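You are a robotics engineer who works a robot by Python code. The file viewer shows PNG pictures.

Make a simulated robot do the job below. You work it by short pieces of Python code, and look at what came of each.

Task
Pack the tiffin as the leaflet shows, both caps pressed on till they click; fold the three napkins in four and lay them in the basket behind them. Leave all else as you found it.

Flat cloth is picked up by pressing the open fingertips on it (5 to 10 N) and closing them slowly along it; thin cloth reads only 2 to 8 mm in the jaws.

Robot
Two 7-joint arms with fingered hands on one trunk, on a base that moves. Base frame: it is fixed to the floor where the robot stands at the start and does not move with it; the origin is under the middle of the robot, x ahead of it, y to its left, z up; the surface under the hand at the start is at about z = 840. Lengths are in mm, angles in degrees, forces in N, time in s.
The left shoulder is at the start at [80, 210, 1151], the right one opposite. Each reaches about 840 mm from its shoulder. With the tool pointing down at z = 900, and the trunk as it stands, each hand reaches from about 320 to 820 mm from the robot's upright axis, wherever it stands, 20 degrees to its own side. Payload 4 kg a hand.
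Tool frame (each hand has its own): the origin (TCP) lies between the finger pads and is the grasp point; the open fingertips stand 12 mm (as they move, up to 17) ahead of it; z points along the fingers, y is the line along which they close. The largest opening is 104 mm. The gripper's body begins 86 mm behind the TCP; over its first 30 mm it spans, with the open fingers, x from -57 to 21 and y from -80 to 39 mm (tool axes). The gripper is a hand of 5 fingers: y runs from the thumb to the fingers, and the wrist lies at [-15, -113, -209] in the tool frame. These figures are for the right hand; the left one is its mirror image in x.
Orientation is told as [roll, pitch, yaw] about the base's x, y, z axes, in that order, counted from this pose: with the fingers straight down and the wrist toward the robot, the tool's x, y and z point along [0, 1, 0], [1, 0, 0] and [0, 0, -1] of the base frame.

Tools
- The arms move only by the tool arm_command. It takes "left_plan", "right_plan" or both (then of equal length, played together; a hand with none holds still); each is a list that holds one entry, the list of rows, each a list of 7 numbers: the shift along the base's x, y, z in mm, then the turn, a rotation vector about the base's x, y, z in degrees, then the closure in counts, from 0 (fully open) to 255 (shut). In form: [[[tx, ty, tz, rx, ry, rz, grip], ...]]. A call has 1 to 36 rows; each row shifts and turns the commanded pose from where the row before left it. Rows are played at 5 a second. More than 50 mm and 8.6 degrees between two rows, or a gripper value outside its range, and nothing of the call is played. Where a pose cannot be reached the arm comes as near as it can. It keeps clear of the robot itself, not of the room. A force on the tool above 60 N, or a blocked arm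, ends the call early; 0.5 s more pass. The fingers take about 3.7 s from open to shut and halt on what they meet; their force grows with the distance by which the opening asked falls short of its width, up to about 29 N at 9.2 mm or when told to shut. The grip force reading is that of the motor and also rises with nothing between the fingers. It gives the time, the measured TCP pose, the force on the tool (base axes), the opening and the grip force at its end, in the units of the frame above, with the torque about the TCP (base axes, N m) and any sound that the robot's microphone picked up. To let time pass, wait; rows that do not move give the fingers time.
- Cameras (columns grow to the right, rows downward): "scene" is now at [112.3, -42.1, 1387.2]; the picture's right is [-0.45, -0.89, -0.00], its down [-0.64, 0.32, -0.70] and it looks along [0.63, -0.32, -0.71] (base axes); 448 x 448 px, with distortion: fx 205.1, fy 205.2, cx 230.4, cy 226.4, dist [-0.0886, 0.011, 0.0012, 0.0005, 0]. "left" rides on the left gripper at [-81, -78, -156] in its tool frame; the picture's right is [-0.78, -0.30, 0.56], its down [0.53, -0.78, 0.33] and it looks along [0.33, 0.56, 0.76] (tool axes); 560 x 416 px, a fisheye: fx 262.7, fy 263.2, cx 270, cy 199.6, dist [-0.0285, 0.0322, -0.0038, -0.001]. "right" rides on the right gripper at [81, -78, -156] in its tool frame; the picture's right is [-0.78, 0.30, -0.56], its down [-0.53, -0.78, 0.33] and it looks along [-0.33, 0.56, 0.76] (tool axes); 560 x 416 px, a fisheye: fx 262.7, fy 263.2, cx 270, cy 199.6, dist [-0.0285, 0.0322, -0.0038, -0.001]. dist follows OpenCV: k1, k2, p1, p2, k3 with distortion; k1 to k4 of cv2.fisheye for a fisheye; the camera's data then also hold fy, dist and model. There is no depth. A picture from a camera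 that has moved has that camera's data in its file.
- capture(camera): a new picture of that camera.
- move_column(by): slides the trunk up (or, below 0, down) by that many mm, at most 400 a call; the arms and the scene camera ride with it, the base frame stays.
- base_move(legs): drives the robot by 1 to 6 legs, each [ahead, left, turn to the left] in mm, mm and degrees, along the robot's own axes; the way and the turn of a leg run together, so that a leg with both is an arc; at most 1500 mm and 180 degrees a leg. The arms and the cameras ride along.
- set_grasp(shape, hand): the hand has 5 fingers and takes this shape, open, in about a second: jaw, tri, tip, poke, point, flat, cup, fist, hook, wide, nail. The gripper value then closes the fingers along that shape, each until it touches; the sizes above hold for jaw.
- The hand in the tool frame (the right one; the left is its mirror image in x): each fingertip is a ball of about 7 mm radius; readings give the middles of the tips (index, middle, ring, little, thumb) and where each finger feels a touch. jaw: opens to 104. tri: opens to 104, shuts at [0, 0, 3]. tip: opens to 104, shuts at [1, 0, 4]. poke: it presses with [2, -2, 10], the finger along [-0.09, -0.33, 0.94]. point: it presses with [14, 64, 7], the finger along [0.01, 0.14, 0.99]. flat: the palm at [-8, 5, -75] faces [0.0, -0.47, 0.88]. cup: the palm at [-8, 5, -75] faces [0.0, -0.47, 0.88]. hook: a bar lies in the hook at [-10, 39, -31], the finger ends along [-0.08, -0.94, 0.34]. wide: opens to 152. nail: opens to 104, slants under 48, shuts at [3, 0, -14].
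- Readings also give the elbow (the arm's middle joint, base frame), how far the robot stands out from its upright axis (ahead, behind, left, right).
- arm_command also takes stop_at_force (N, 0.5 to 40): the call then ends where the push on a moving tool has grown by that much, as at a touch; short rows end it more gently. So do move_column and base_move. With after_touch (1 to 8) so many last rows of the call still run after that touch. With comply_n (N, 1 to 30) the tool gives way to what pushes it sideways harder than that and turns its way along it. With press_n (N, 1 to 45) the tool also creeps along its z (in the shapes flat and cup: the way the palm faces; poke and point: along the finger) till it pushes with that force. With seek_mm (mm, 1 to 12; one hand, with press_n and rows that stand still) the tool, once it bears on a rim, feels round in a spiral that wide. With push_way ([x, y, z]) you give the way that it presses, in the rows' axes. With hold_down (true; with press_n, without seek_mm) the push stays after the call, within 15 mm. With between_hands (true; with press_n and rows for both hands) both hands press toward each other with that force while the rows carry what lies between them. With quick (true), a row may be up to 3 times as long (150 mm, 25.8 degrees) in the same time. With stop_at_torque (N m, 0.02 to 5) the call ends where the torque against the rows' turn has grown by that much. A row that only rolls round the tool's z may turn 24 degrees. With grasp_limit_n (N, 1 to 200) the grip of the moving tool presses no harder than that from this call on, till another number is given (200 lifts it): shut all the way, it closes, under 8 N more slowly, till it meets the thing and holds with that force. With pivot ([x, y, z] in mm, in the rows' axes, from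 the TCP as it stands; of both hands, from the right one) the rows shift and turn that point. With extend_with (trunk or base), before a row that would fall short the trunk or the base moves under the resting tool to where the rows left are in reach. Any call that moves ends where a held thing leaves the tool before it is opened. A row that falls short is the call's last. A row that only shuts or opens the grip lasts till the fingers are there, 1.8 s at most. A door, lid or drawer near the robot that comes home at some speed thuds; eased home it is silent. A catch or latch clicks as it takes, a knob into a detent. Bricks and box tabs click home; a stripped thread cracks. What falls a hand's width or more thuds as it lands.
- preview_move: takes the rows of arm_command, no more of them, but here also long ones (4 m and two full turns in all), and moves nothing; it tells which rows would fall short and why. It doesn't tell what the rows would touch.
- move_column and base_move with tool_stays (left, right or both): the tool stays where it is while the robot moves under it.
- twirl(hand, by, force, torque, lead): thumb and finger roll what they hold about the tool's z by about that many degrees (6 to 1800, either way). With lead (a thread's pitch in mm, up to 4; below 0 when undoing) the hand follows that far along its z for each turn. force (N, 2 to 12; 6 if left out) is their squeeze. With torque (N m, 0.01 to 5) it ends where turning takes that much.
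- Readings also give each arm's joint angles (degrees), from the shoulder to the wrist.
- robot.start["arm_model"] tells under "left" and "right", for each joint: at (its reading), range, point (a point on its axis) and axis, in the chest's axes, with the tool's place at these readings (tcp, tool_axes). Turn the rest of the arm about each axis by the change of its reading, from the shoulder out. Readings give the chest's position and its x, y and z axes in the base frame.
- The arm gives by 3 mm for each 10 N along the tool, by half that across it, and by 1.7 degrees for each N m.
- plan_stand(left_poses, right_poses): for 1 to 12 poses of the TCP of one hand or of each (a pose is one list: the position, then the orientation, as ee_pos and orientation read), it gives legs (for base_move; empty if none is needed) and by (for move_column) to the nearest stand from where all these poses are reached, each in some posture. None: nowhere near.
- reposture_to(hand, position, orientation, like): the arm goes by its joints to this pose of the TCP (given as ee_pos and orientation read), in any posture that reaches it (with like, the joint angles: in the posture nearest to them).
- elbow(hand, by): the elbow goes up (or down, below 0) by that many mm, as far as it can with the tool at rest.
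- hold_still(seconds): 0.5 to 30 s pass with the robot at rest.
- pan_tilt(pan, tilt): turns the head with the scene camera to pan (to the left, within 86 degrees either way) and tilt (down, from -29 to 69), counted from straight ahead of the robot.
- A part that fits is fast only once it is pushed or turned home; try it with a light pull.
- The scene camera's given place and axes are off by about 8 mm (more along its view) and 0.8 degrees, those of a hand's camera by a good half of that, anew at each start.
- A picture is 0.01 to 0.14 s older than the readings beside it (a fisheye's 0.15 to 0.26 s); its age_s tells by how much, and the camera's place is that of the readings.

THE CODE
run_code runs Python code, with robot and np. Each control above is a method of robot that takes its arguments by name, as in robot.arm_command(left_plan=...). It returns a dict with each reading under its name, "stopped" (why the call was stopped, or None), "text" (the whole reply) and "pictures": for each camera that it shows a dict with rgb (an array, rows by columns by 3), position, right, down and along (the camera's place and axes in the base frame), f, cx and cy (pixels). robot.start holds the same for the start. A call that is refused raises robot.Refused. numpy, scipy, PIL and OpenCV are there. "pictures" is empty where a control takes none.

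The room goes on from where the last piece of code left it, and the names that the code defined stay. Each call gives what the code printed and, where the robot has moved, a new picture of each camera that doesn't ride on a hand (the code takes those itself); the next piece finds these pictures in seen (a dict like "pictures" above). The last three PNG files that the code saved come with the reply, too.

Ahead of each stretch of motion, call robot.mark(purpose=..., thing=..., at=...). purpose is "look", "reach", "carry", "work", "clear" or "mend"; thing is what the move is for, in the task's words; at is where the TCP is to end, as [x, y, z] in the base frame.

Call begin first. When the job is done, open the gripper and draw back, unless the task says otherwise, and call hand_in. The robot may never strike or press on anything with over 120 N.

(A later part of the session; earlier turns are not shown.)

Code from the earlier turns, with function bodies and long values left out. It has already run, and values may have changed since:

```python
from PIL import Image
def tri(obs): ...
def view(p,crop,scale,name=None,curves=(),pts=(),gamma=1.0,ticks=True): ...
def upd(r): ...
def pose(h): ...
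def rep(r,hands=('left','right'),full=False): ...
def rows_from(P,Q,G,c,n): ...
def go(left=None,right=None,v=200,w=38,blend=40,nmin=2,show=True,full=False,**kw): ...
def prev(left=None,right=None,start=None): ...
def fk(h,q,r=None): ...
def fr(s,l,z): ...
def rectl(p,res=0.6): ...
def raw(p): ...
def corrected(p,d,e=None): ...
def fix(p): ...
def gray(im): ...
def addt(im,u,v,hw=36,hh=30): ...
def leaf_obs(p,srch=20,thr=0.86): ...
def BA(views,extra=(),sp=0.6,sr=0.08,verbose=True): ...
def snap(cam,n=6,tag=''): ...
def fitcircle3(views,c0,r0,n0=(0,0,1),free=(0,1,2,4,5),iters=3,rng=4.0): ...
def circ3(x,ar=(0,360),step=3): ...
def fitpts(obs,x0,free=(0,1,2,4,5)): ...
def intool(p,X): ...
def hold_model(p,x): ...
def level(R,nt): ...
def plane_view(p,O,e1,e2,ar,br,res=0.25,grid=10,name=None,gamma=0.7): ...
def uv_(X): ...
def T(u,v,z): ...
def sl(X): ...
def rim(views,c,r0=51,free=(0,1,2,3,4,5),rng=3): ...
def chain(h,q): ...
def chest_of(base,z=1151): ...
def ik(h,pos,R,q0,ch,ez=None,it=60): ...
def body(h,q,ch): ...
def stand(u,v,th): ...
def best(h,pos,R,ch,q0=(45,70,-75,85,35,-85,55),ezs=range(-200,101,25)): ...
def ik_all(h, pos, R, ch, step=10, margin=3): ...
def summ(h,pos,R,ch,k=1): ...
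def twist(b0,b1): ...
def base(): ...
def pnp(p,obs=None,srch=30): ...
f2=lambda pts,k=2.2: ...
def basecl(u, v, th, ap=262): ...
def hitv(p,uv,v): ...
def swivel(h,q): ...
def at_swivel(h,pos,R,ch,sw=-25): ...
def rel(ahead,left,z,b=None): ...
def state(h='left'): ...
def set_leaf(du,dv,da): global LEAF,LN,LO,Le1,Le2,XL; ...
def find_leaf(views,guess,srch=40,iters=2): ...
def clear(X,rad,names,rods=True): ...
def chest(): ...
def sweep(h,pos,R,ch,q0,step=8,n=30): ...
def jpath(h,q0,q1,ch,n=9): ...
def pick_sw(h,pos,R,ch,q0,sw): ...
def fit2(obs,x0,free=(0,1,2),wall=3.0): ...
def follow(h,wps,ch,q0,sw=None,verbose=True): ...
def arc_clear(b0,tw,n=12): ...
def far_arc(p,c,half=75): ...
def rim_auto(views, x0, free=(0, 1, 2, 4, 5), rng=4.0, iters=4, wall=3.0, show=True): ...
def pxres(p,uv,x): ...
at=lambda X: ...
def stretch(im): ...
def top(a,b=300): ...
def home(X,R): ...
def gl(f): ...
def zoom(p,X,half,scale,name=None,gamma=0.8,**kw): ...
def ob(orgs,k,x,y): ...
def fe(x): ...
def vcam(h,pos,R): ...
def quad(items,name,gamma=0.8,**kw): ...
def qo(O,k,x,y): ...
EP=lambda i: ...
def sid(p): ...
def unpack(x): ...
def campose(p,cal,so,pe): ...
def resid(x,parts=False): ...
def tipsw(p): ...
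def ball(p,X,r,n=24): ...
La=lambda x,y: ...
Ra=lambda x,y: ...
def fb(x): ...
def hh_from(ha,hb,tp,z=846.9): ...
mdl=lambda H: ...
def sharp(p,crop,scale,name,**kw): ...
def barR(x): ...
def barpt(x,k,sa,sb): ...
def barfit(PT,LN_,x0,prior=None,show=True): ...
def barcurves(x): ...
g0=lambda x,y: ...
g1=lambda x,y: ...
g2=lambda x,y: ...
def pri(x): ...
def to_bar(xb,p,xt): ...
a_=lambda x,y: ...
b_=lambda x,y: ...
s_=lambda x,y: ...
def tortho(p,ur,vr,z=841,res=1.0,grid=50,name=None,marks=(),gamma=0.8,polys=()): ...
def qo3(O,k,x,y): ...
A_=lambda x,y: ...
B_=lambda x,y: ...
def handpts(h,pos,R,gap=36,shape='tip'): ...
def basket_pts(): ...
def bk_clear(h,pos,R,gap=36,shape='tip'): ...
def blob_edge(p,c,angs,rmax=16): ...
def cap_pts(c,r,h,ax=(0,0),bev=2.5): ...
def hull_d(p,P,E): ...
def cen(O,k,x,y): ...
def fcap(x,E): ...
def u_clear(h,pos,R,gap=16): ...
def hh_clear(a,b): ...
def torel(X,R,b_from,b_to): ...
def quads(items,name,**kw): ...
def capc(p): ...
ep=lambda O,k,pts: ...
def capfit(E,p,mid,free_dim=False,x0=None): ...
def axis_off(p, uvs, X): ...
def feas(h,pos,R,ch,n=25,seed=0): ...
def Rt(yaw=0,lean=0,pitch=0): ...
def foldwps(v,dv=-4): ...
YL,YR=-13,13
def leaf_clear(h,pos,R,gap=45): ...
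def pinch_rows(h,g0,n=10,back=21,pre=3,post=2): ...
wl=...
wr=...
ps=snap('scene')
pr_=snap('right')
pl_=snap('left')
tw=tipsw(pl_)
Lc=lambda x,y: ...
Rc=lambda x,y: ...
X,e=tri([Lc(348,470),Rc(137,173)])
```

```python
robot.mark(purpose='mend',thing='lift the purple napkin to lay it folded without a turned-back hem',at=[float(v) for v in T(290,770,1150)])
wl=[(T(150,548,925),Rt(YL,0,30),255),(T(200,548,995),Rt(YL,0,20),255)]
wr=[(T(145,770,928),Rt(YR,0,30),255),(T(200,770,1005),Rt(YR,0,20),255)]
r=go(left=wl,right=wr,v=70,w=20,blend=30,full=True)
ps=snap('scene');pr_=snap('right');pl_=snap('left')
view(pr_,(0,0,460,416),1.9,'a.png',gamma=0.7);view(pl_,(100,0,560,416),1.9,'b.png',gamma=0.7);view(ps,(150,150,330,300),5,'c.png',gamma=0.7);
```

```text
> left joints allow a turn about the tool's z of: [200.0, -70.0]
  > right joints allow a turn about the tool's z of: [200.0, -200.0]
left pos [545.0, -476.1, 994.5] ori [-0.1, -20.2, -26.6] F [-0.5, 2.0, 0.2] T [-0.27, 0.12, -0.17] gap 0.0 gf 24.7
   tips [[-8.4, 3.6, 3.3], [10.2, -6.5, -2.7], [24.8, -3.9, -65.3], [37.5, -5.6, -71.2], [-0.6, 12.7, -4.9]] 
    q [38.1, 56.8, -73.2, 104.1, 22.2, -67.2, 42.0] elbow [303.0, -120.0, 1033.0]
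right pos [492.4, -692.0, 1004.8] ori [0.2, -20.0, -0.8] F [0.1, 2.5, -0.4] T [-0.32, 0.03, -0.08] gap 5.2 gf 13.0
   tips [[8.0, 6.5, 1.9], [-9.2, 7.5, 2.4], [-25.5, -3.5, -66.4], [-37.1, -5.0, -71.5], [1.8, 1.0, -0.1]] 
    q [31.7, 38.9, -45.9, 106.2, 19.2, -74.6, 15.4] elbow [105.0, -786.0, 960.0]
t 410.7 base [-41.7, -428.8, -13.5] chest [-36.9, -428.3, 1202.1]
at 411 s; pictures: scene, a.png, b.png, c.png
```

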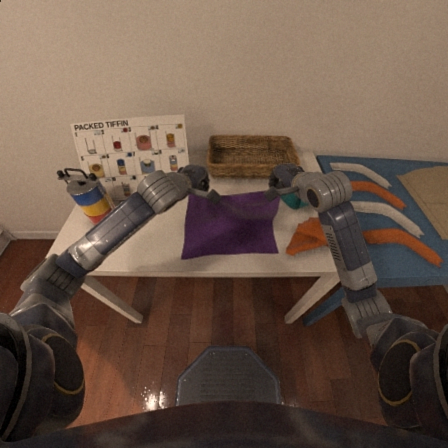

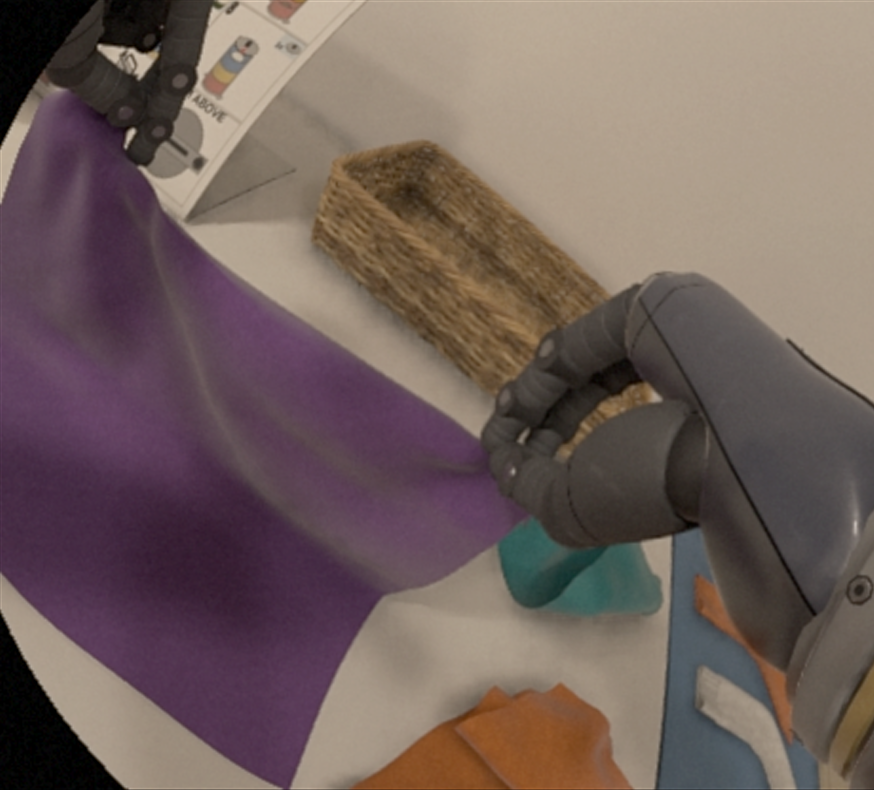

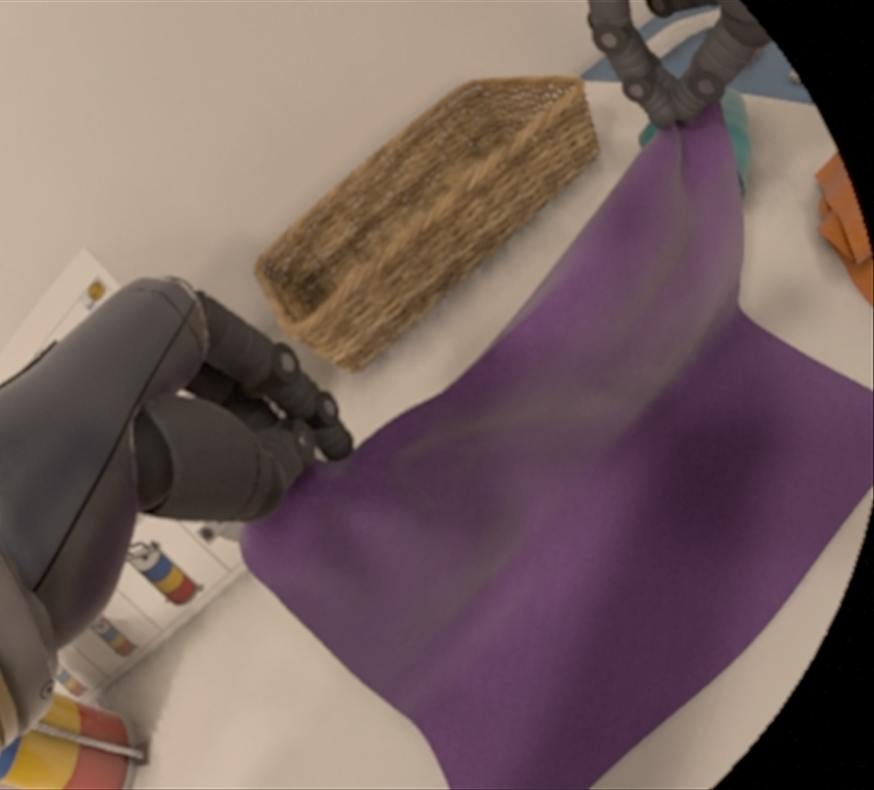

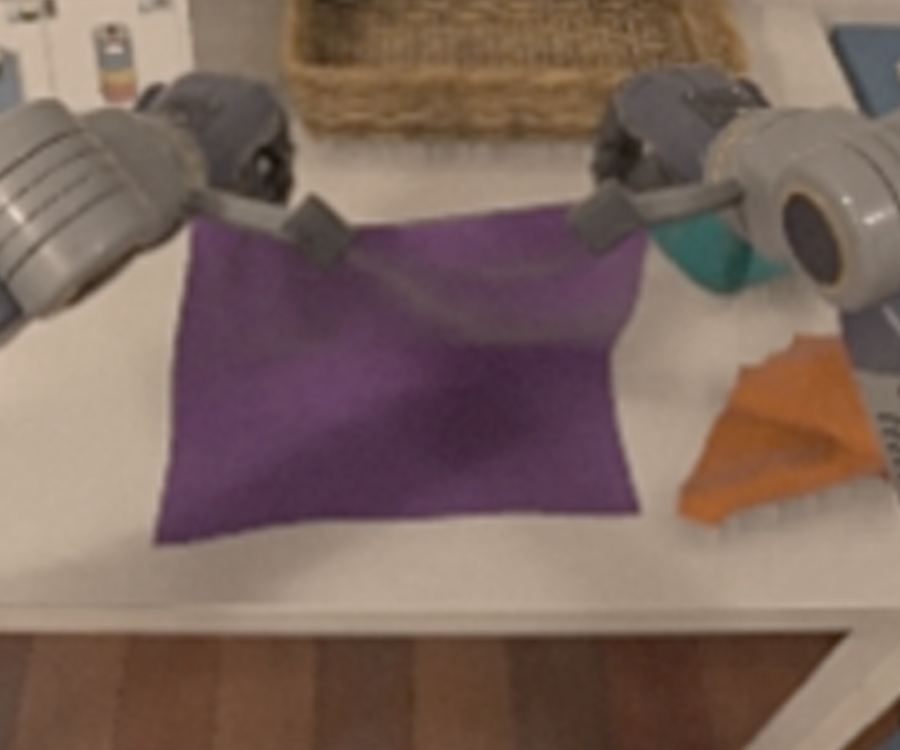

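```python
r=upd(robot.move_column(by=165));rep(r)
r=go(left=[(T(285,548,1162),Rt(YL,0,22),255)],right=[(T(285,770,1170),Rt(YR,0,22),255)],v=70,full=True)
ps=snap('scene');pr_=snap('right');pl_=snap('left');HG=(ps,pl_,pr_)
view(pr_,(0,0,460,416),1.9,'a.png',gamma=0.7);view(pl_,(100,0,560,416),1.9,'b.png',gamma=0.7);view(ps,(150,130,330,300),5,'c.png',gamma=0.7);
```

```text
left pos [545.7, -476.0, 1158.5] ori [-0.1, -20.2, -26.6] F [-1.1, 2.7, 1.2] T [-0.08, 0.01, -0.2] gap 0.0 gf 25.2
right pos [492.8, -692.4, 1169.2] ori [0.2, -20.0, -0.8] F [-0.3, 0.6, -0.2] T [-0.08, -0.11, 0.13] gap 5.2 gf 14.3
t 413.6 base [-41.7, -428.7, -13.5] chest [-36.3, -428.5, 1366.1]
  > left joints allow a turn about the tool's z of: [120.0, -140.0]
  > right joints allow a turn about the tool's z of: [160.0, -130.0]
left pos [626.8, -494.8, 1162.2] ori [0.0, -22.0, -26.2] F [-1.4, 2.6, 0.5] T [-0.28, 0.01, -0.08] gap 0.0 gf 24.8
   tips [[-8.4, 3.6, 3.3], [10.2, -6.5, -2.7], [24.8, -3.9, -65.3], [37.5, -5.6, -71.2], [-0.6, 12.7, -4.9]] 
    q [30.3, 62.2, -68.7, 85.6, 25.8, -56.6, 37.9] elbow [331.0, -147.0, 1220.0]
right pos [575.1, -711.2, 1170.2] ori [-0.3, -21.7, -0.1] F [-0.8, 2.2, 0.4] T [-0.35, 0.05, 0.03] gap 5.2 gf 14.1
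   tips [[8.0, 6.5, 1.9], [-9.2, 7.5, 2.4], [-25.5, -3.5, -66.4], [-37.1, -5.0, -71.5], [1.8, 1.0, -0.1]] 
    q [25.3, 48.4, -42.8, 87.1, 22.8, -63.5, 13.2] elbow [149.0, -795.0, 1156.0]
t 416.0 base [-41.7, -428.8, -13.5] chest [-35.7, -428.7, 1366.6]
at 418 s; pictures: scene, a.png, b.png, c.png
```

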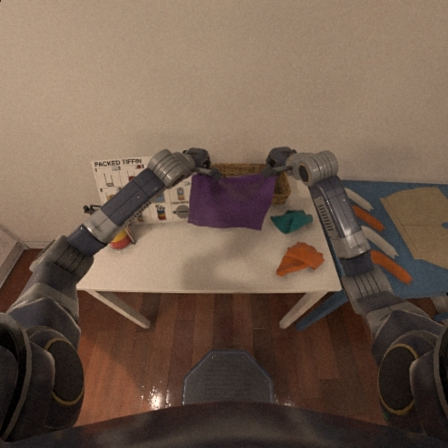

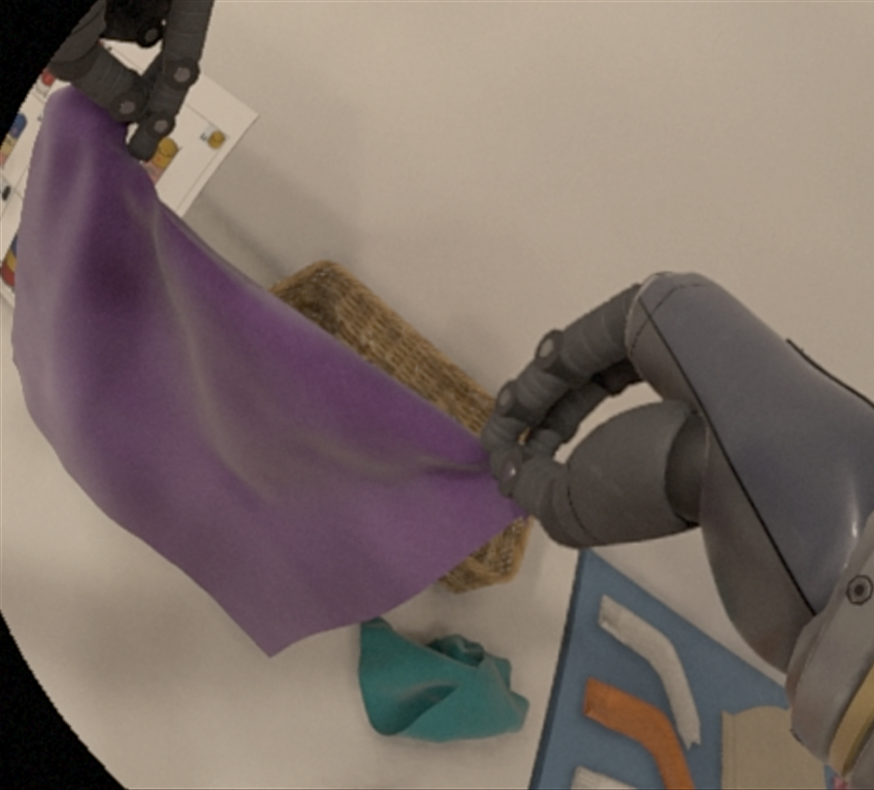

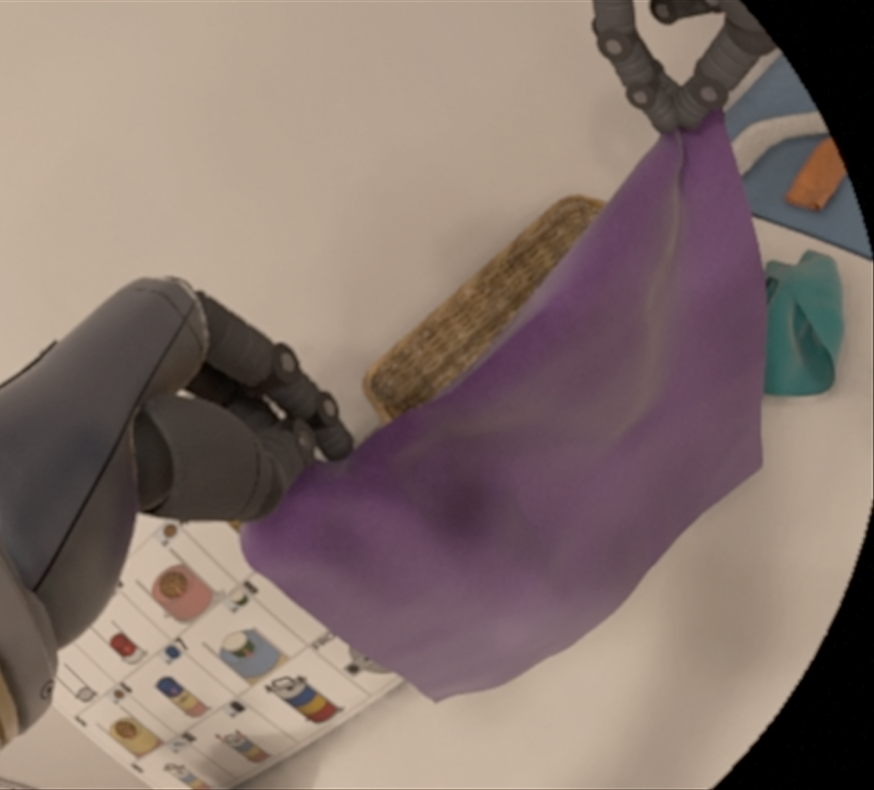

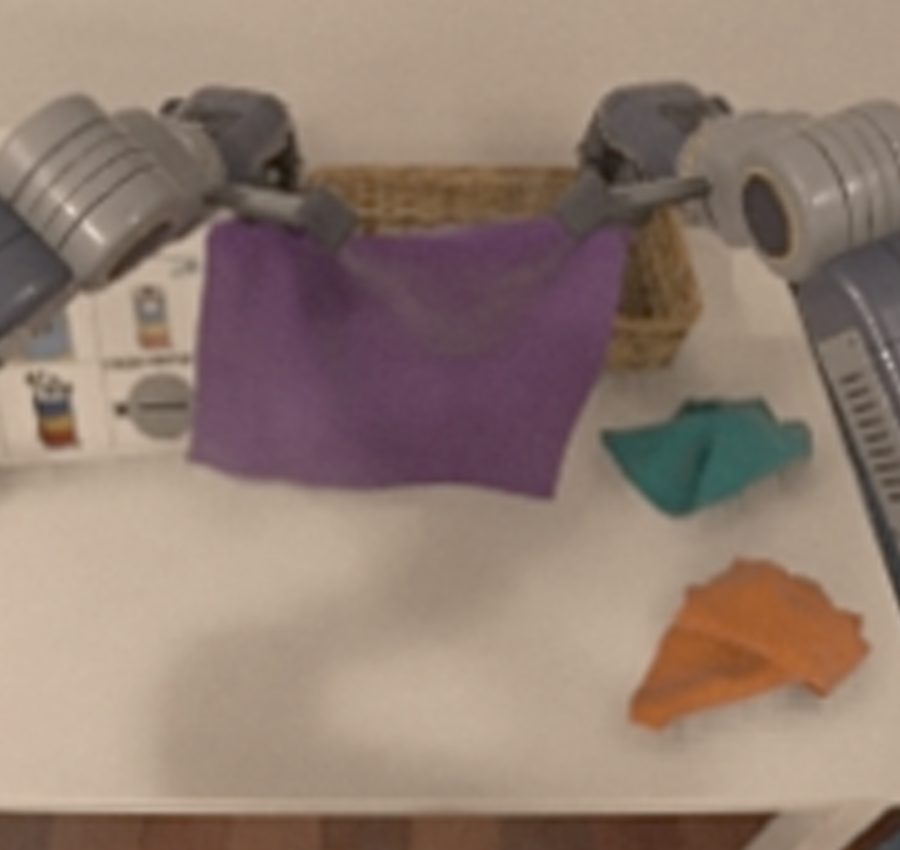

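```python
Lc=lambda x,y:(pl_,(100+x/1.9,y/1.9));Rc=lambda x,y:(pr_,(x/1.9,y/1.9));Sc=lambda x,y:(ps,(150+x/5,130+y/5))
for nm,o in (('BR',[Lc(761,465),Rc(271,656),Sc(553,498)]),('BL',[Lc(436,701),Rc(14,360),Sc(189,460)]),('TL',[Lc(242,540),Rc(55,92),Sc(212,226)])):
    X,e=tri(o);print(nm,uv_(X),e)
X,e=tri([Lc(436,701),Sc(189,460)]);print(uv_(X),e)
```

```text
BR [261.8 770.5 884. ] [array([ 0.2, -0.9]), array([-0.3, -0.4]), array([-0.1,  0.2])]
BL [269.3 459.2 921.3] [array([ 0.4, -0.7]), array([-0.3, -0.6]), array([-0. ,  0.2])]
TL [ 261.   512.9 1173.4] [array([-0.2,  0.9]), array([ 2.4, -2.6]), array([0.2, 0.8])]
[266.9 460.2 925.7] [array([ 0.1, -0. ]), array([-0., -0.])]
at 418 s; pictures: none, as the robot has not moved
```

```python
robot.mark(purpose='work',thing='fold the purple napkin in half',at=[float(v) for v in T(255,770,857)])
def both(path,dzl=-43,vl=548,vr=768):
    return [(T(u,vl,z+dzl),Rt(YL,0,p),255) for u,z,p in path],[(T(u,vr,z),Rt(YR,0,p),255) for u,z,p in path]
wl,wr=both([(322,1140,22),(300,1120,22),(275,1106,22),(150,981,22)])
r=go(left=wl,right=wr,v=70,w=20,blend=12,full=True)
ps=snap('scene');pr_=snap('right');pl_=snap('left');HG2=(ps,pl_,pr_)
view(pr_,(0,0,460,416),1.9,'a.png',gamma=0.7);view(pl_,(100,0,560,416),1.9,'b.png',gamma=0.7);tortho(ps,(-20,440),(380,900),z=842,res=0.6,name='c.png');
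```

```text
> left joints allow a turn about the tool's z of: [330.0, -160.0]
  > right joints allow a turn about the tool's z of: [220.0, -230.0]
left pos [494.9, -463.5, 938.3] ori [0.0, -22.0, -26.2] F [0.1, 2.6, 2.4] T [0.01, 0.29, -0.15] gap 0.0 gf 24.9
   tips [[-8.4, 3.6, 3.3], [10.2, -6.5, -2.7], [24.8, -3.9, -65.3], [37.5, -5.6, -71.2], [-0.6, 12.7, -4.9]] 
    q [66.2, 20.4, -100.5, 90.8, -13.0, -34.2, 39.4] elbow [135.0, -143.0, 1087.0]
right pos [444.6, -677.2, 981.4] ori [0.1, -22.2, -0.2] F [1.2, 3.8, 2.1] T [-0.43, 0.37, -0.22] gap 5.0 gf 14.1
   tips [[8.0, 6.5, 1.9], [-9.2, 7.5, 2.4], [-25.5, -3.5, -66.4], [-37.1, -5.0, -71.5], [1.8, 1.0, -0.1]] 
    q [45.4, -0.4, -49.7, 99.2, 11.5, -40.5, -13.6] elbow [-31.0, -645.0, 1067.1]
t 423.7 base [-41.7, -428.8, -13.5] chest [-37.5, -428.1, 1366.6]
at 431 s; pictures: scene, a.png, b.png, c.png
```

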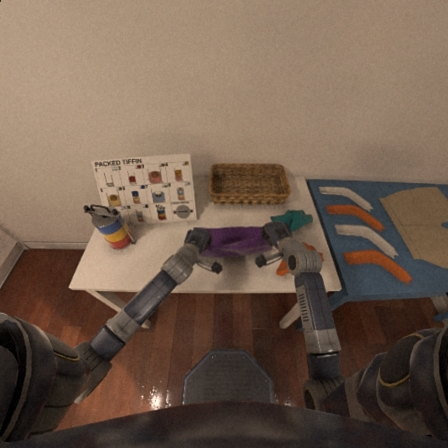

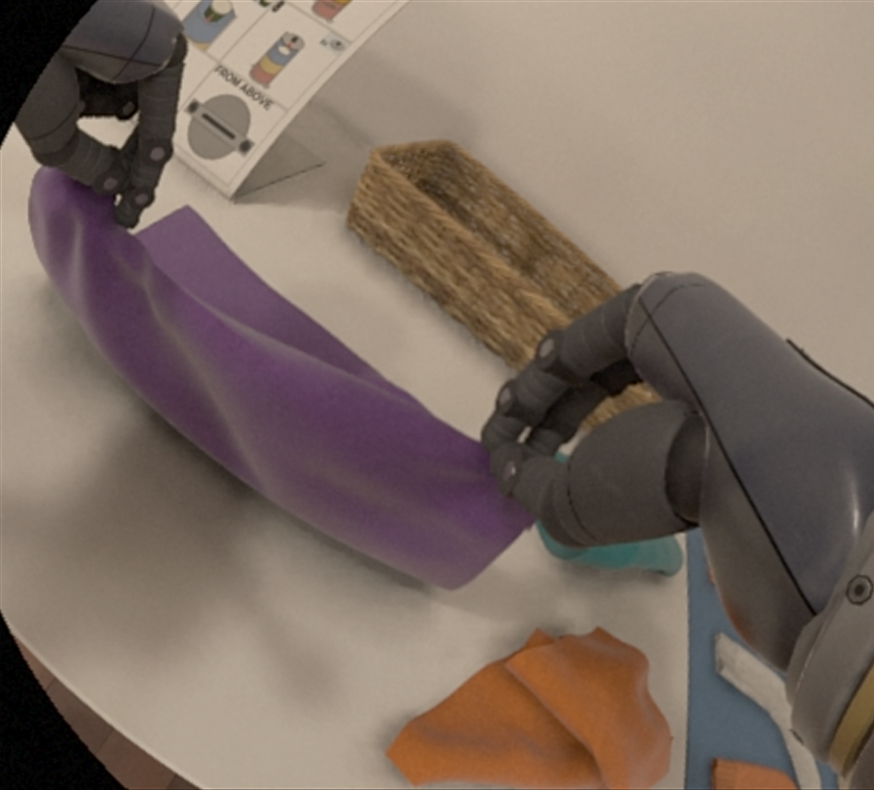

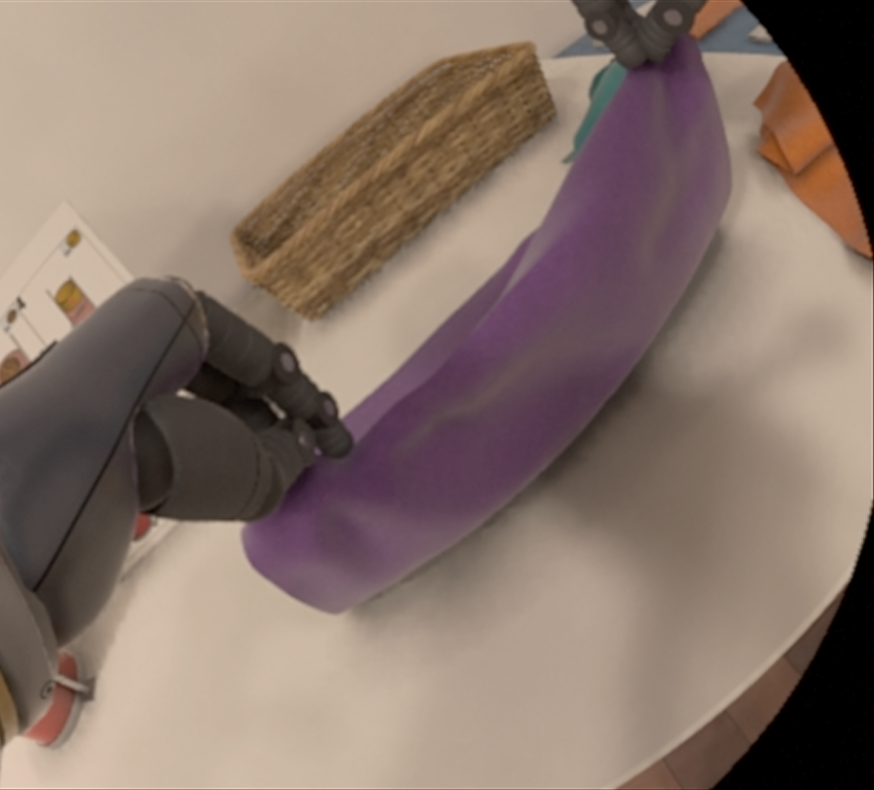

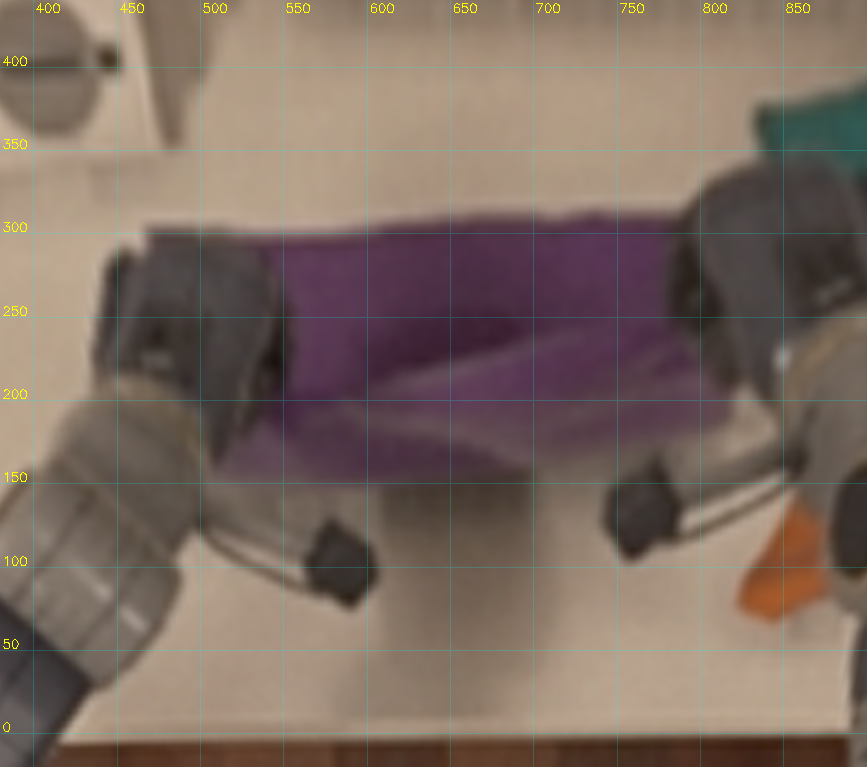

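```python
wl=[(T(200,548,957),Rt(YL,0,30),255),(T(255,547,942),Rt(YL,0,35),255),(T(270,547,905),Rt(YL,0,33),255),(T(238,547,868),Rt(YL,0,25),255)]
wr=[(T(205,768,972),Rt(YR,0,28),255),(T(262,768,935),Rt(YR,0,30),255),(T(292,768,890),Rt(YR,0,28),255),(T(280,768,866),Rt(YR,0,22),255)]
r=go(left=wl,right=wr,v=55,w=20,blend=18,full=False)
ps=snap('scene',3);pr_=snap('right',3);pl_=snap('left',3);HG3=(ps,pl_,pr_)
view(pr_,(0,0,460,416),1.9,'a.png',gamma=0.7);view(pl_,(100,0,560,416),1.9,'b.png',gamma=0.7);tortho(ps,(-20,440),(380,900),z=842,res=0.6,name='c.png');
```

```text
> left joints allow a turn about the tool's z of: [110.0, -130.0]
  > right joints allow a turn about the tool's z of: [0.0, 0.0]
left pos [581.4, -483.8, 867.3] ori [0.2, -24.7, -26.6] F [0.2, 1.9, 1.3] T [-0.02, 0.16, -0.02] gap 0.0 gf 25.2
right pos [570.4, -708.5, 865.9] ori [0.2, -22.0, -0.6] F [-0.9, 2.6, 1.5] T [-0.35, 0.21, -0.12] gap 5.0 gf 13.6
t 435.2 base [-41.7, -428.8, -13.5] chest [-36.5, -428.7, 1366.4]
at 435 s; pictures: scene, a.png, b.png, c.png
```

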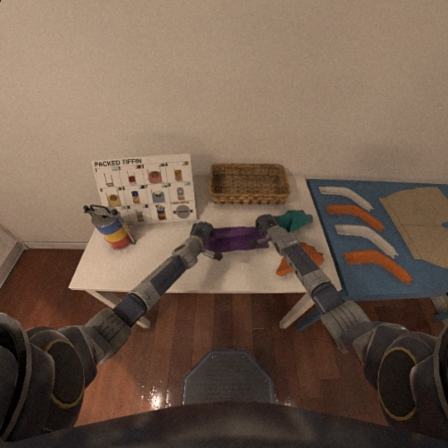

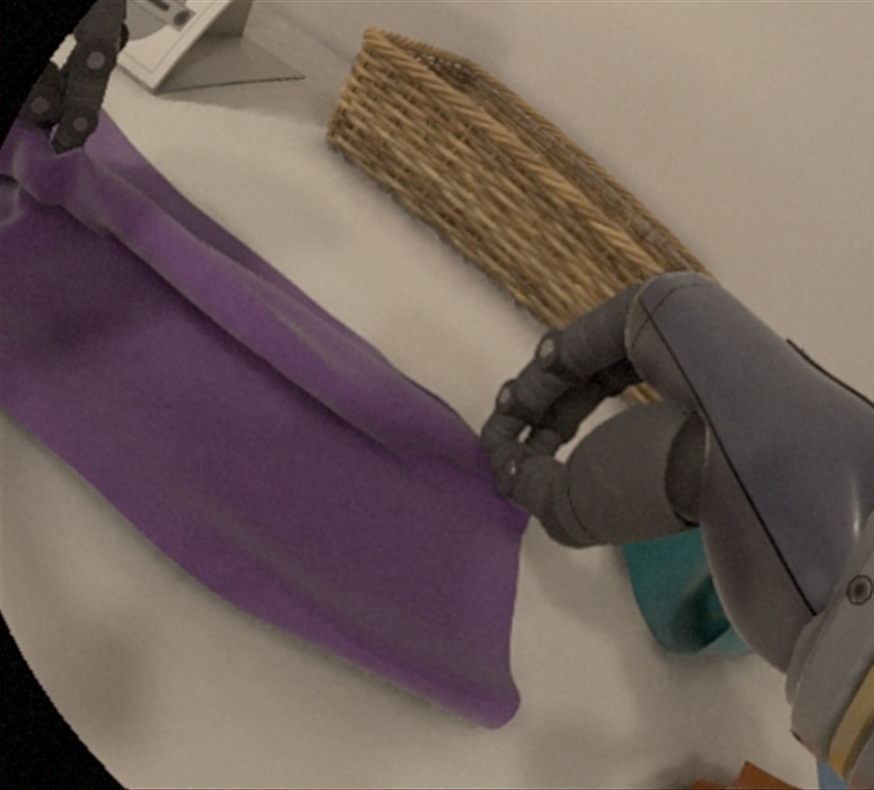

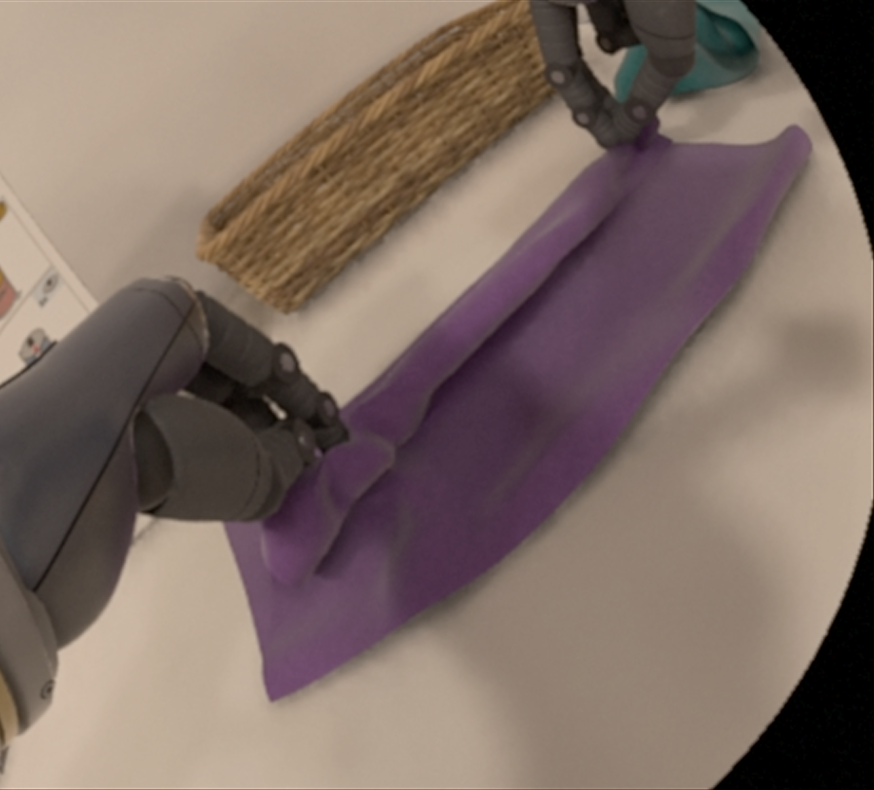

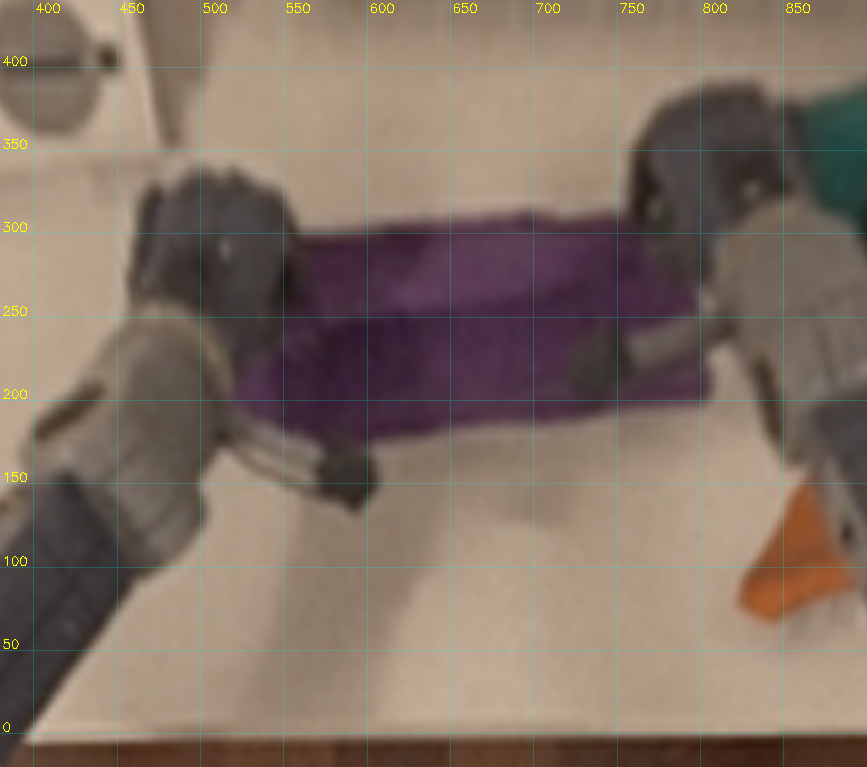

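```python
robot.mark(purpose='mend',thing='lay the purple napkin flat with its near edge over the table\'s front',at=[float(v) for v in T(240,768,862)])
wl,wr=both([(235,965,22),(190,1085,22),(110,1135,22)],dzl=-40)
prev(left=wl,right=wr)
r=go(left=wl,right=wr,v=90,w=20,blend=40,show=True)
r=upd(robot.base_move(legs=[[-105,0,0]]));rep(r,full=True)
print(uv_(np.r_[base()[:2],0]),uv_(pose('left')[0]),uv_(pose('right')[0]))
ps=snap('scene',3);pr_=snap('right',3);pl_=snap('left',3)
view(pr_,(0,0,460,416),1.9,'a.png',gamma=0.7);view(pl_,(100,0,560,416),1.9,'b.png',gamma=0.7);view(ps,(140,160,320,330),5,'c.png',gamma=0.7);
```

```text
every row is in reach
left fingertips at the last pose, as now bent (base frame): [[456.0, -465.0, 1094.0], [454.0, -442.0, 1096.0], [442.0, -420.0, 1155.0], [444.0, -407.0, 1159.0], [465.0, -460.0, 1105.0]]
right fingertips at the last pose, as now bent (base frame): [[414.0, -661.0, 1135.0], [414.0, -678.0, 1135.0], [377.0, -693.0, 1195.0], [374.0, -705.0, 1199.0], [407.0, -668.0, 1135.0]]
  > left joints allow a turn about the tool's z of: [60.0, -70.0]
  > right joints allow a turn about the tool's z of: [70.0, -230.0]
left pos [456.6, -454.1, 1095.8] ori [0.1, -22.1, -26.5] F [0.4, 2.4, 0.1] T [-0.08, 0.14, -0.27] gap 0.0 gf 24.8
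right pos [406.1, -668.7, 1135.4] ori [0.2, -22.0, -0.6] F [1.3, 2.3, 0.4] T [-0.4, 0.16, -0.01] gap 5.0 gf 14.1
t 439.9 base [-41.7, -428.8, -13.5] chest [-37.4, -428.1, 1366.6]
left pos [354.1, -431.4, 1096.1] ori [0.1, -22.1, -26.5] F [-1.1, 2.1, 1.4] T [-0.07, 0.13, 0.05] gap 0.0 gf 24.8
   tips [[-8.4, 3.6, 3.3], [10.2, -6.5, -2.7], [24.8, -3.9, -65.3], [37.5, -5.6, -71.2], [-0.6, 12.7, -4.9]] 
    q [58.0, 33.1, -92.2, 119.2, 1.0, -64.7, 38.3] elbow [88.0, -88.0, 1116.0]
right pos [302.8, -645.1, 1135.7] ori [0.1, -22.0, -0.7] F [0.6, 2.7, 1.8] T [-0.42, 0.33, -0.24] gap 5.0 gf 13.5
   tips [[8.0, 7.4, 3.2], [-9.2, 7.5, 2.4], [-25.5, -3.5, -66.4], [-37.1, -5.0, -71.5], [1.8, 1.0, -0.1]] 
    q [39.1, 13.3, -48.8, 124.1, 8.8, -73.2, 4.2] elbow [-90.0, -680.0, 1072.0]
t 441.9 base [-137.0, -401.0, -13.3] chest [-140.8, -403.8, 1366.6]
[-479.9  633.4    0. ] [   4.9  549.1 1096.1] [   4.5  768.9 1135.7]
at 445 s; pictures: scene, a.png, b.png, c.png
```

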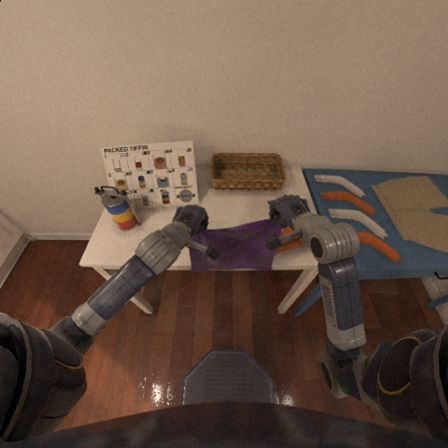

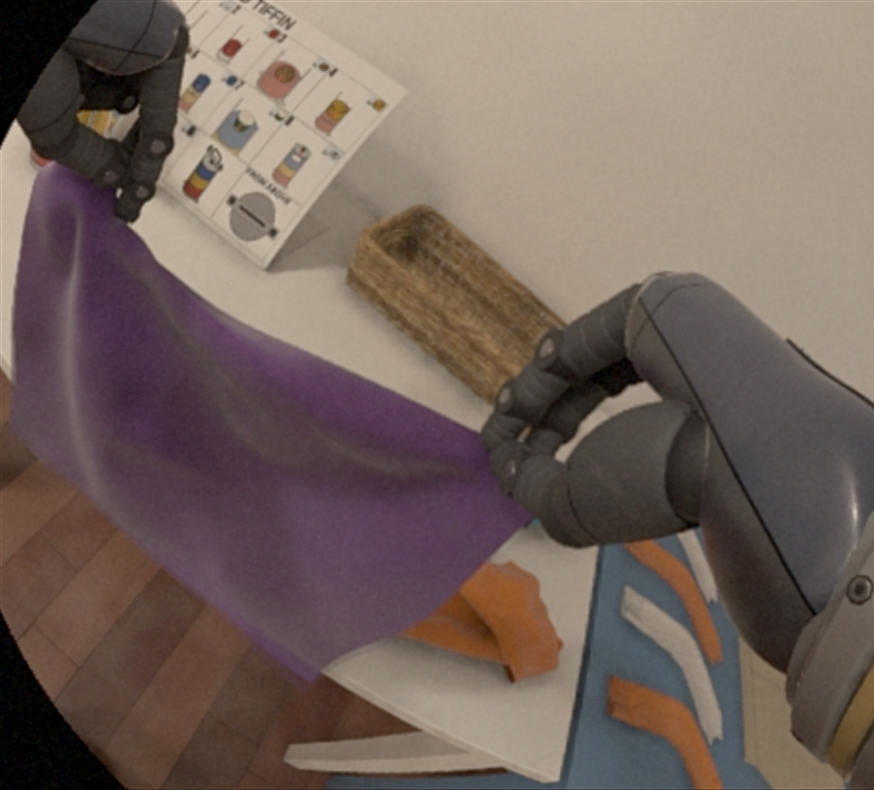

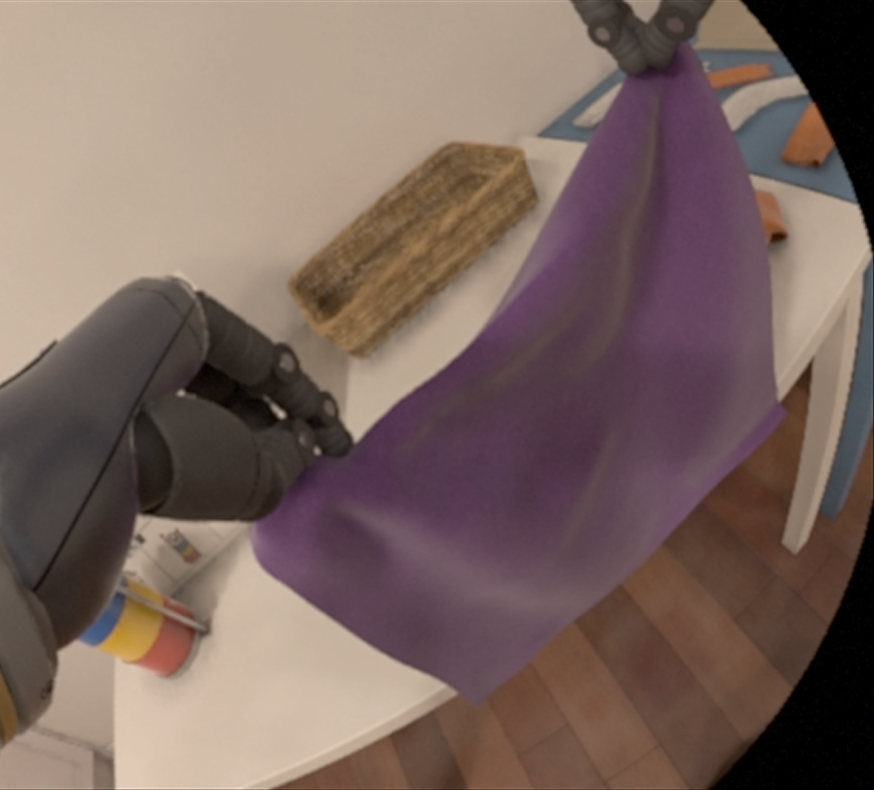

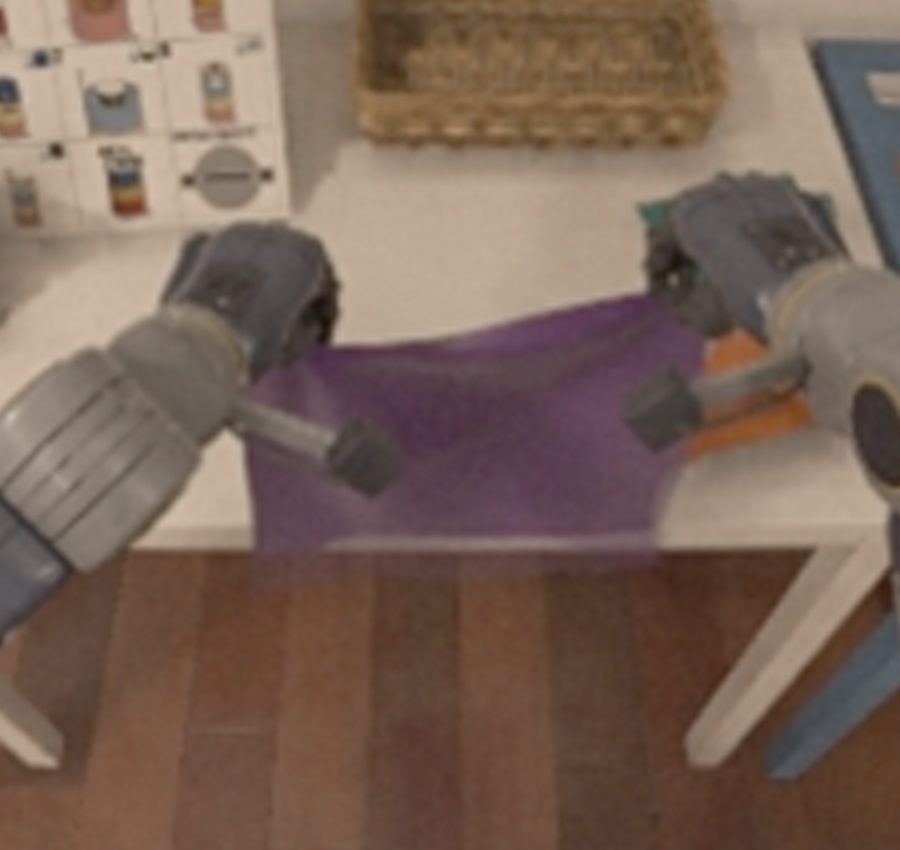

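```python
Lc=lambda x,y:(pl_,(100+x/1.9,y/1.9));Rc=lambda x,y:(pr_,(x/1.9,y/1.9));Sc=lambda x,y:(ps,(140+x/5,160+y/5))
def hue_img(p):
    a=p['rgb'].astype(float);m=(a[...,2]-a[...,1])/(a.sum(2)+20);q=dict(p);q['rgb']=np.repeat(np.clip(128+m*1100,0,255)[...,None],3,2).astype(np.uint8);return q
A=view(hue_img(ps),(170,230,290,300),7);view(hue_img(pr_),(0,150,230,400),3.5,'b.png');view(hue_img(pl_),(300,170,540,400),3.6,'c.png');Image.fromarray(A).save('a.png')
for nm,o in (('BR',[Lc(786,410),Rc(308,686),Sc(662,562)]),('BL',[Lc(478,703),Rc(12,430),Sc(252,590)])):
    X,e=tri(o);print(nm,uv_(X),e)
```

```text
BR [-17.1 809.7 839.6] [array([1.5, 2.7]), array([1.6, 1. ]), array([-0.5, -1.1])]
BL [-30.  479.4 826.8] [array([2.5, 5.8]), array([0.5, 3. ]), array([-0.4, -3.2])]
at 445 s; pictures: b.png, c.png, a.png
```

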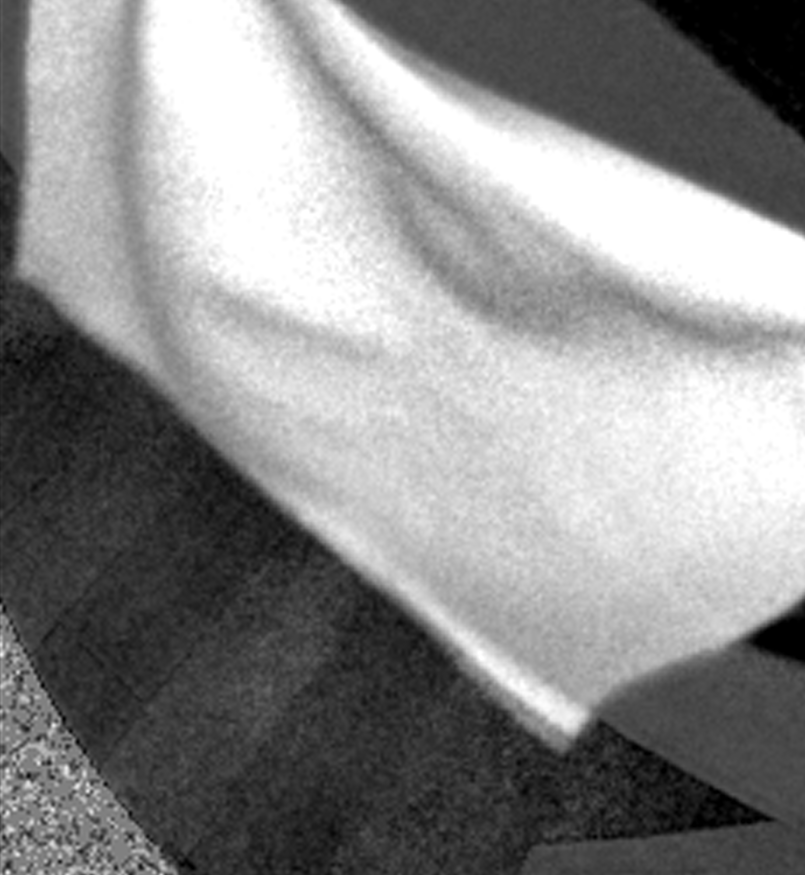

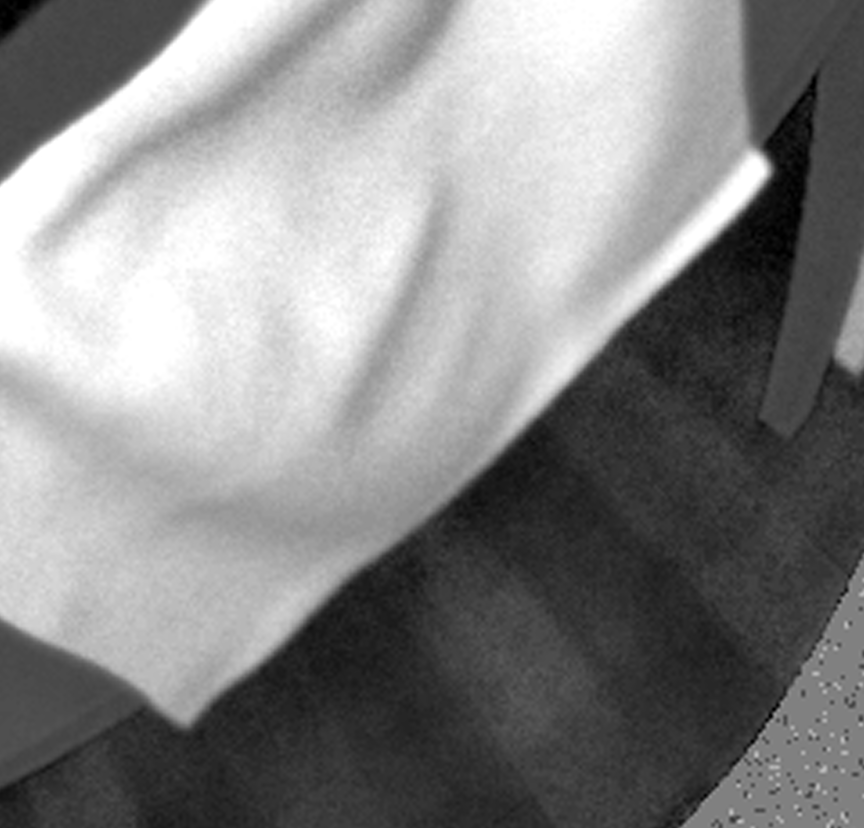

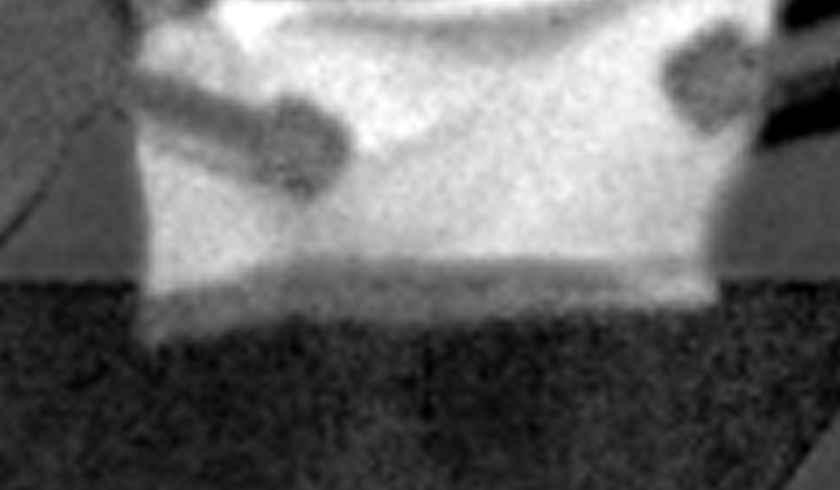

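```python
wl,wr=both([(-25,1125,22),(-25,1075,22),(25,1068,20),(190,903,10)],dzl=-34)
wl+=[(T(203,548,866),Rt(YL,0,8),255)];wr+=[(T(232,768,866),Rt(YR,0,8),255)]
r=go(left=wl,right=wr,v=70,w=20,blend=20,full=True)
ps=snap('scene',3);pr_=snap('right',3);pl_=snap('left',3)
view(pr_,(0,0,460,416),1.9,'a.png',gamma=0.7);view(pl_,(100,0,560,416),1.9,'b.png',gamma=0.7);tortho(ps,(-80,380),(380,900),z=842,res=0.6,name='c.png');
```

```text
> left joints allow a turn about the tool's z of: [0.0, -50.0]
  > right joints allow a turn about the tool's z of: [0.0, 0.0]
left pos [548.3, -476.6, 865.5] ori [0.0, -7.9, -26.5] F [0.0, 2.0, 1.0] T [-0.14, 0.17, -0.13] gap 0.0 gf 25.0
   tips [[-8.4, 3.6, 3.3], [10.2, -6.5, -2.7], [24.8, -3.9, -65.3], [37.5, -5.6, -71.2], [-0.6, 12.7, -4.9]] 
    q [9.4, 52.3, -77.7, 31.6, 35.2, -21.6, 30.8] elbow [221.0, -215.0, 1180.0]
right pos [524.8, -697.4, 864.3] ori [0.0, -7.9, -0.2] F [-0.4, 2.3, 0.2] T [-0.42, 0.02, -0.14] gap 5.0 gf 14.2
   tips [[8.0, 7.4, 3.2], [-9.2, 7.5, 2.4], [-25.5, -3.5, -66.4], [-37.1, -5.0, -71.5], [1.8, 1.0, -0.1]] 
    q [3.6, 51.7, -44.0, 17.6, 43.7, -20.3, -8.7] elbow [101.0, -706.0, 1169.0]
t 452.3 base [-136.7, -401.0, -13.3] chest [-136.8, -405.0, 1366.2]
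at 453 s; pictures: scene, a.png, b.png, c.png
```

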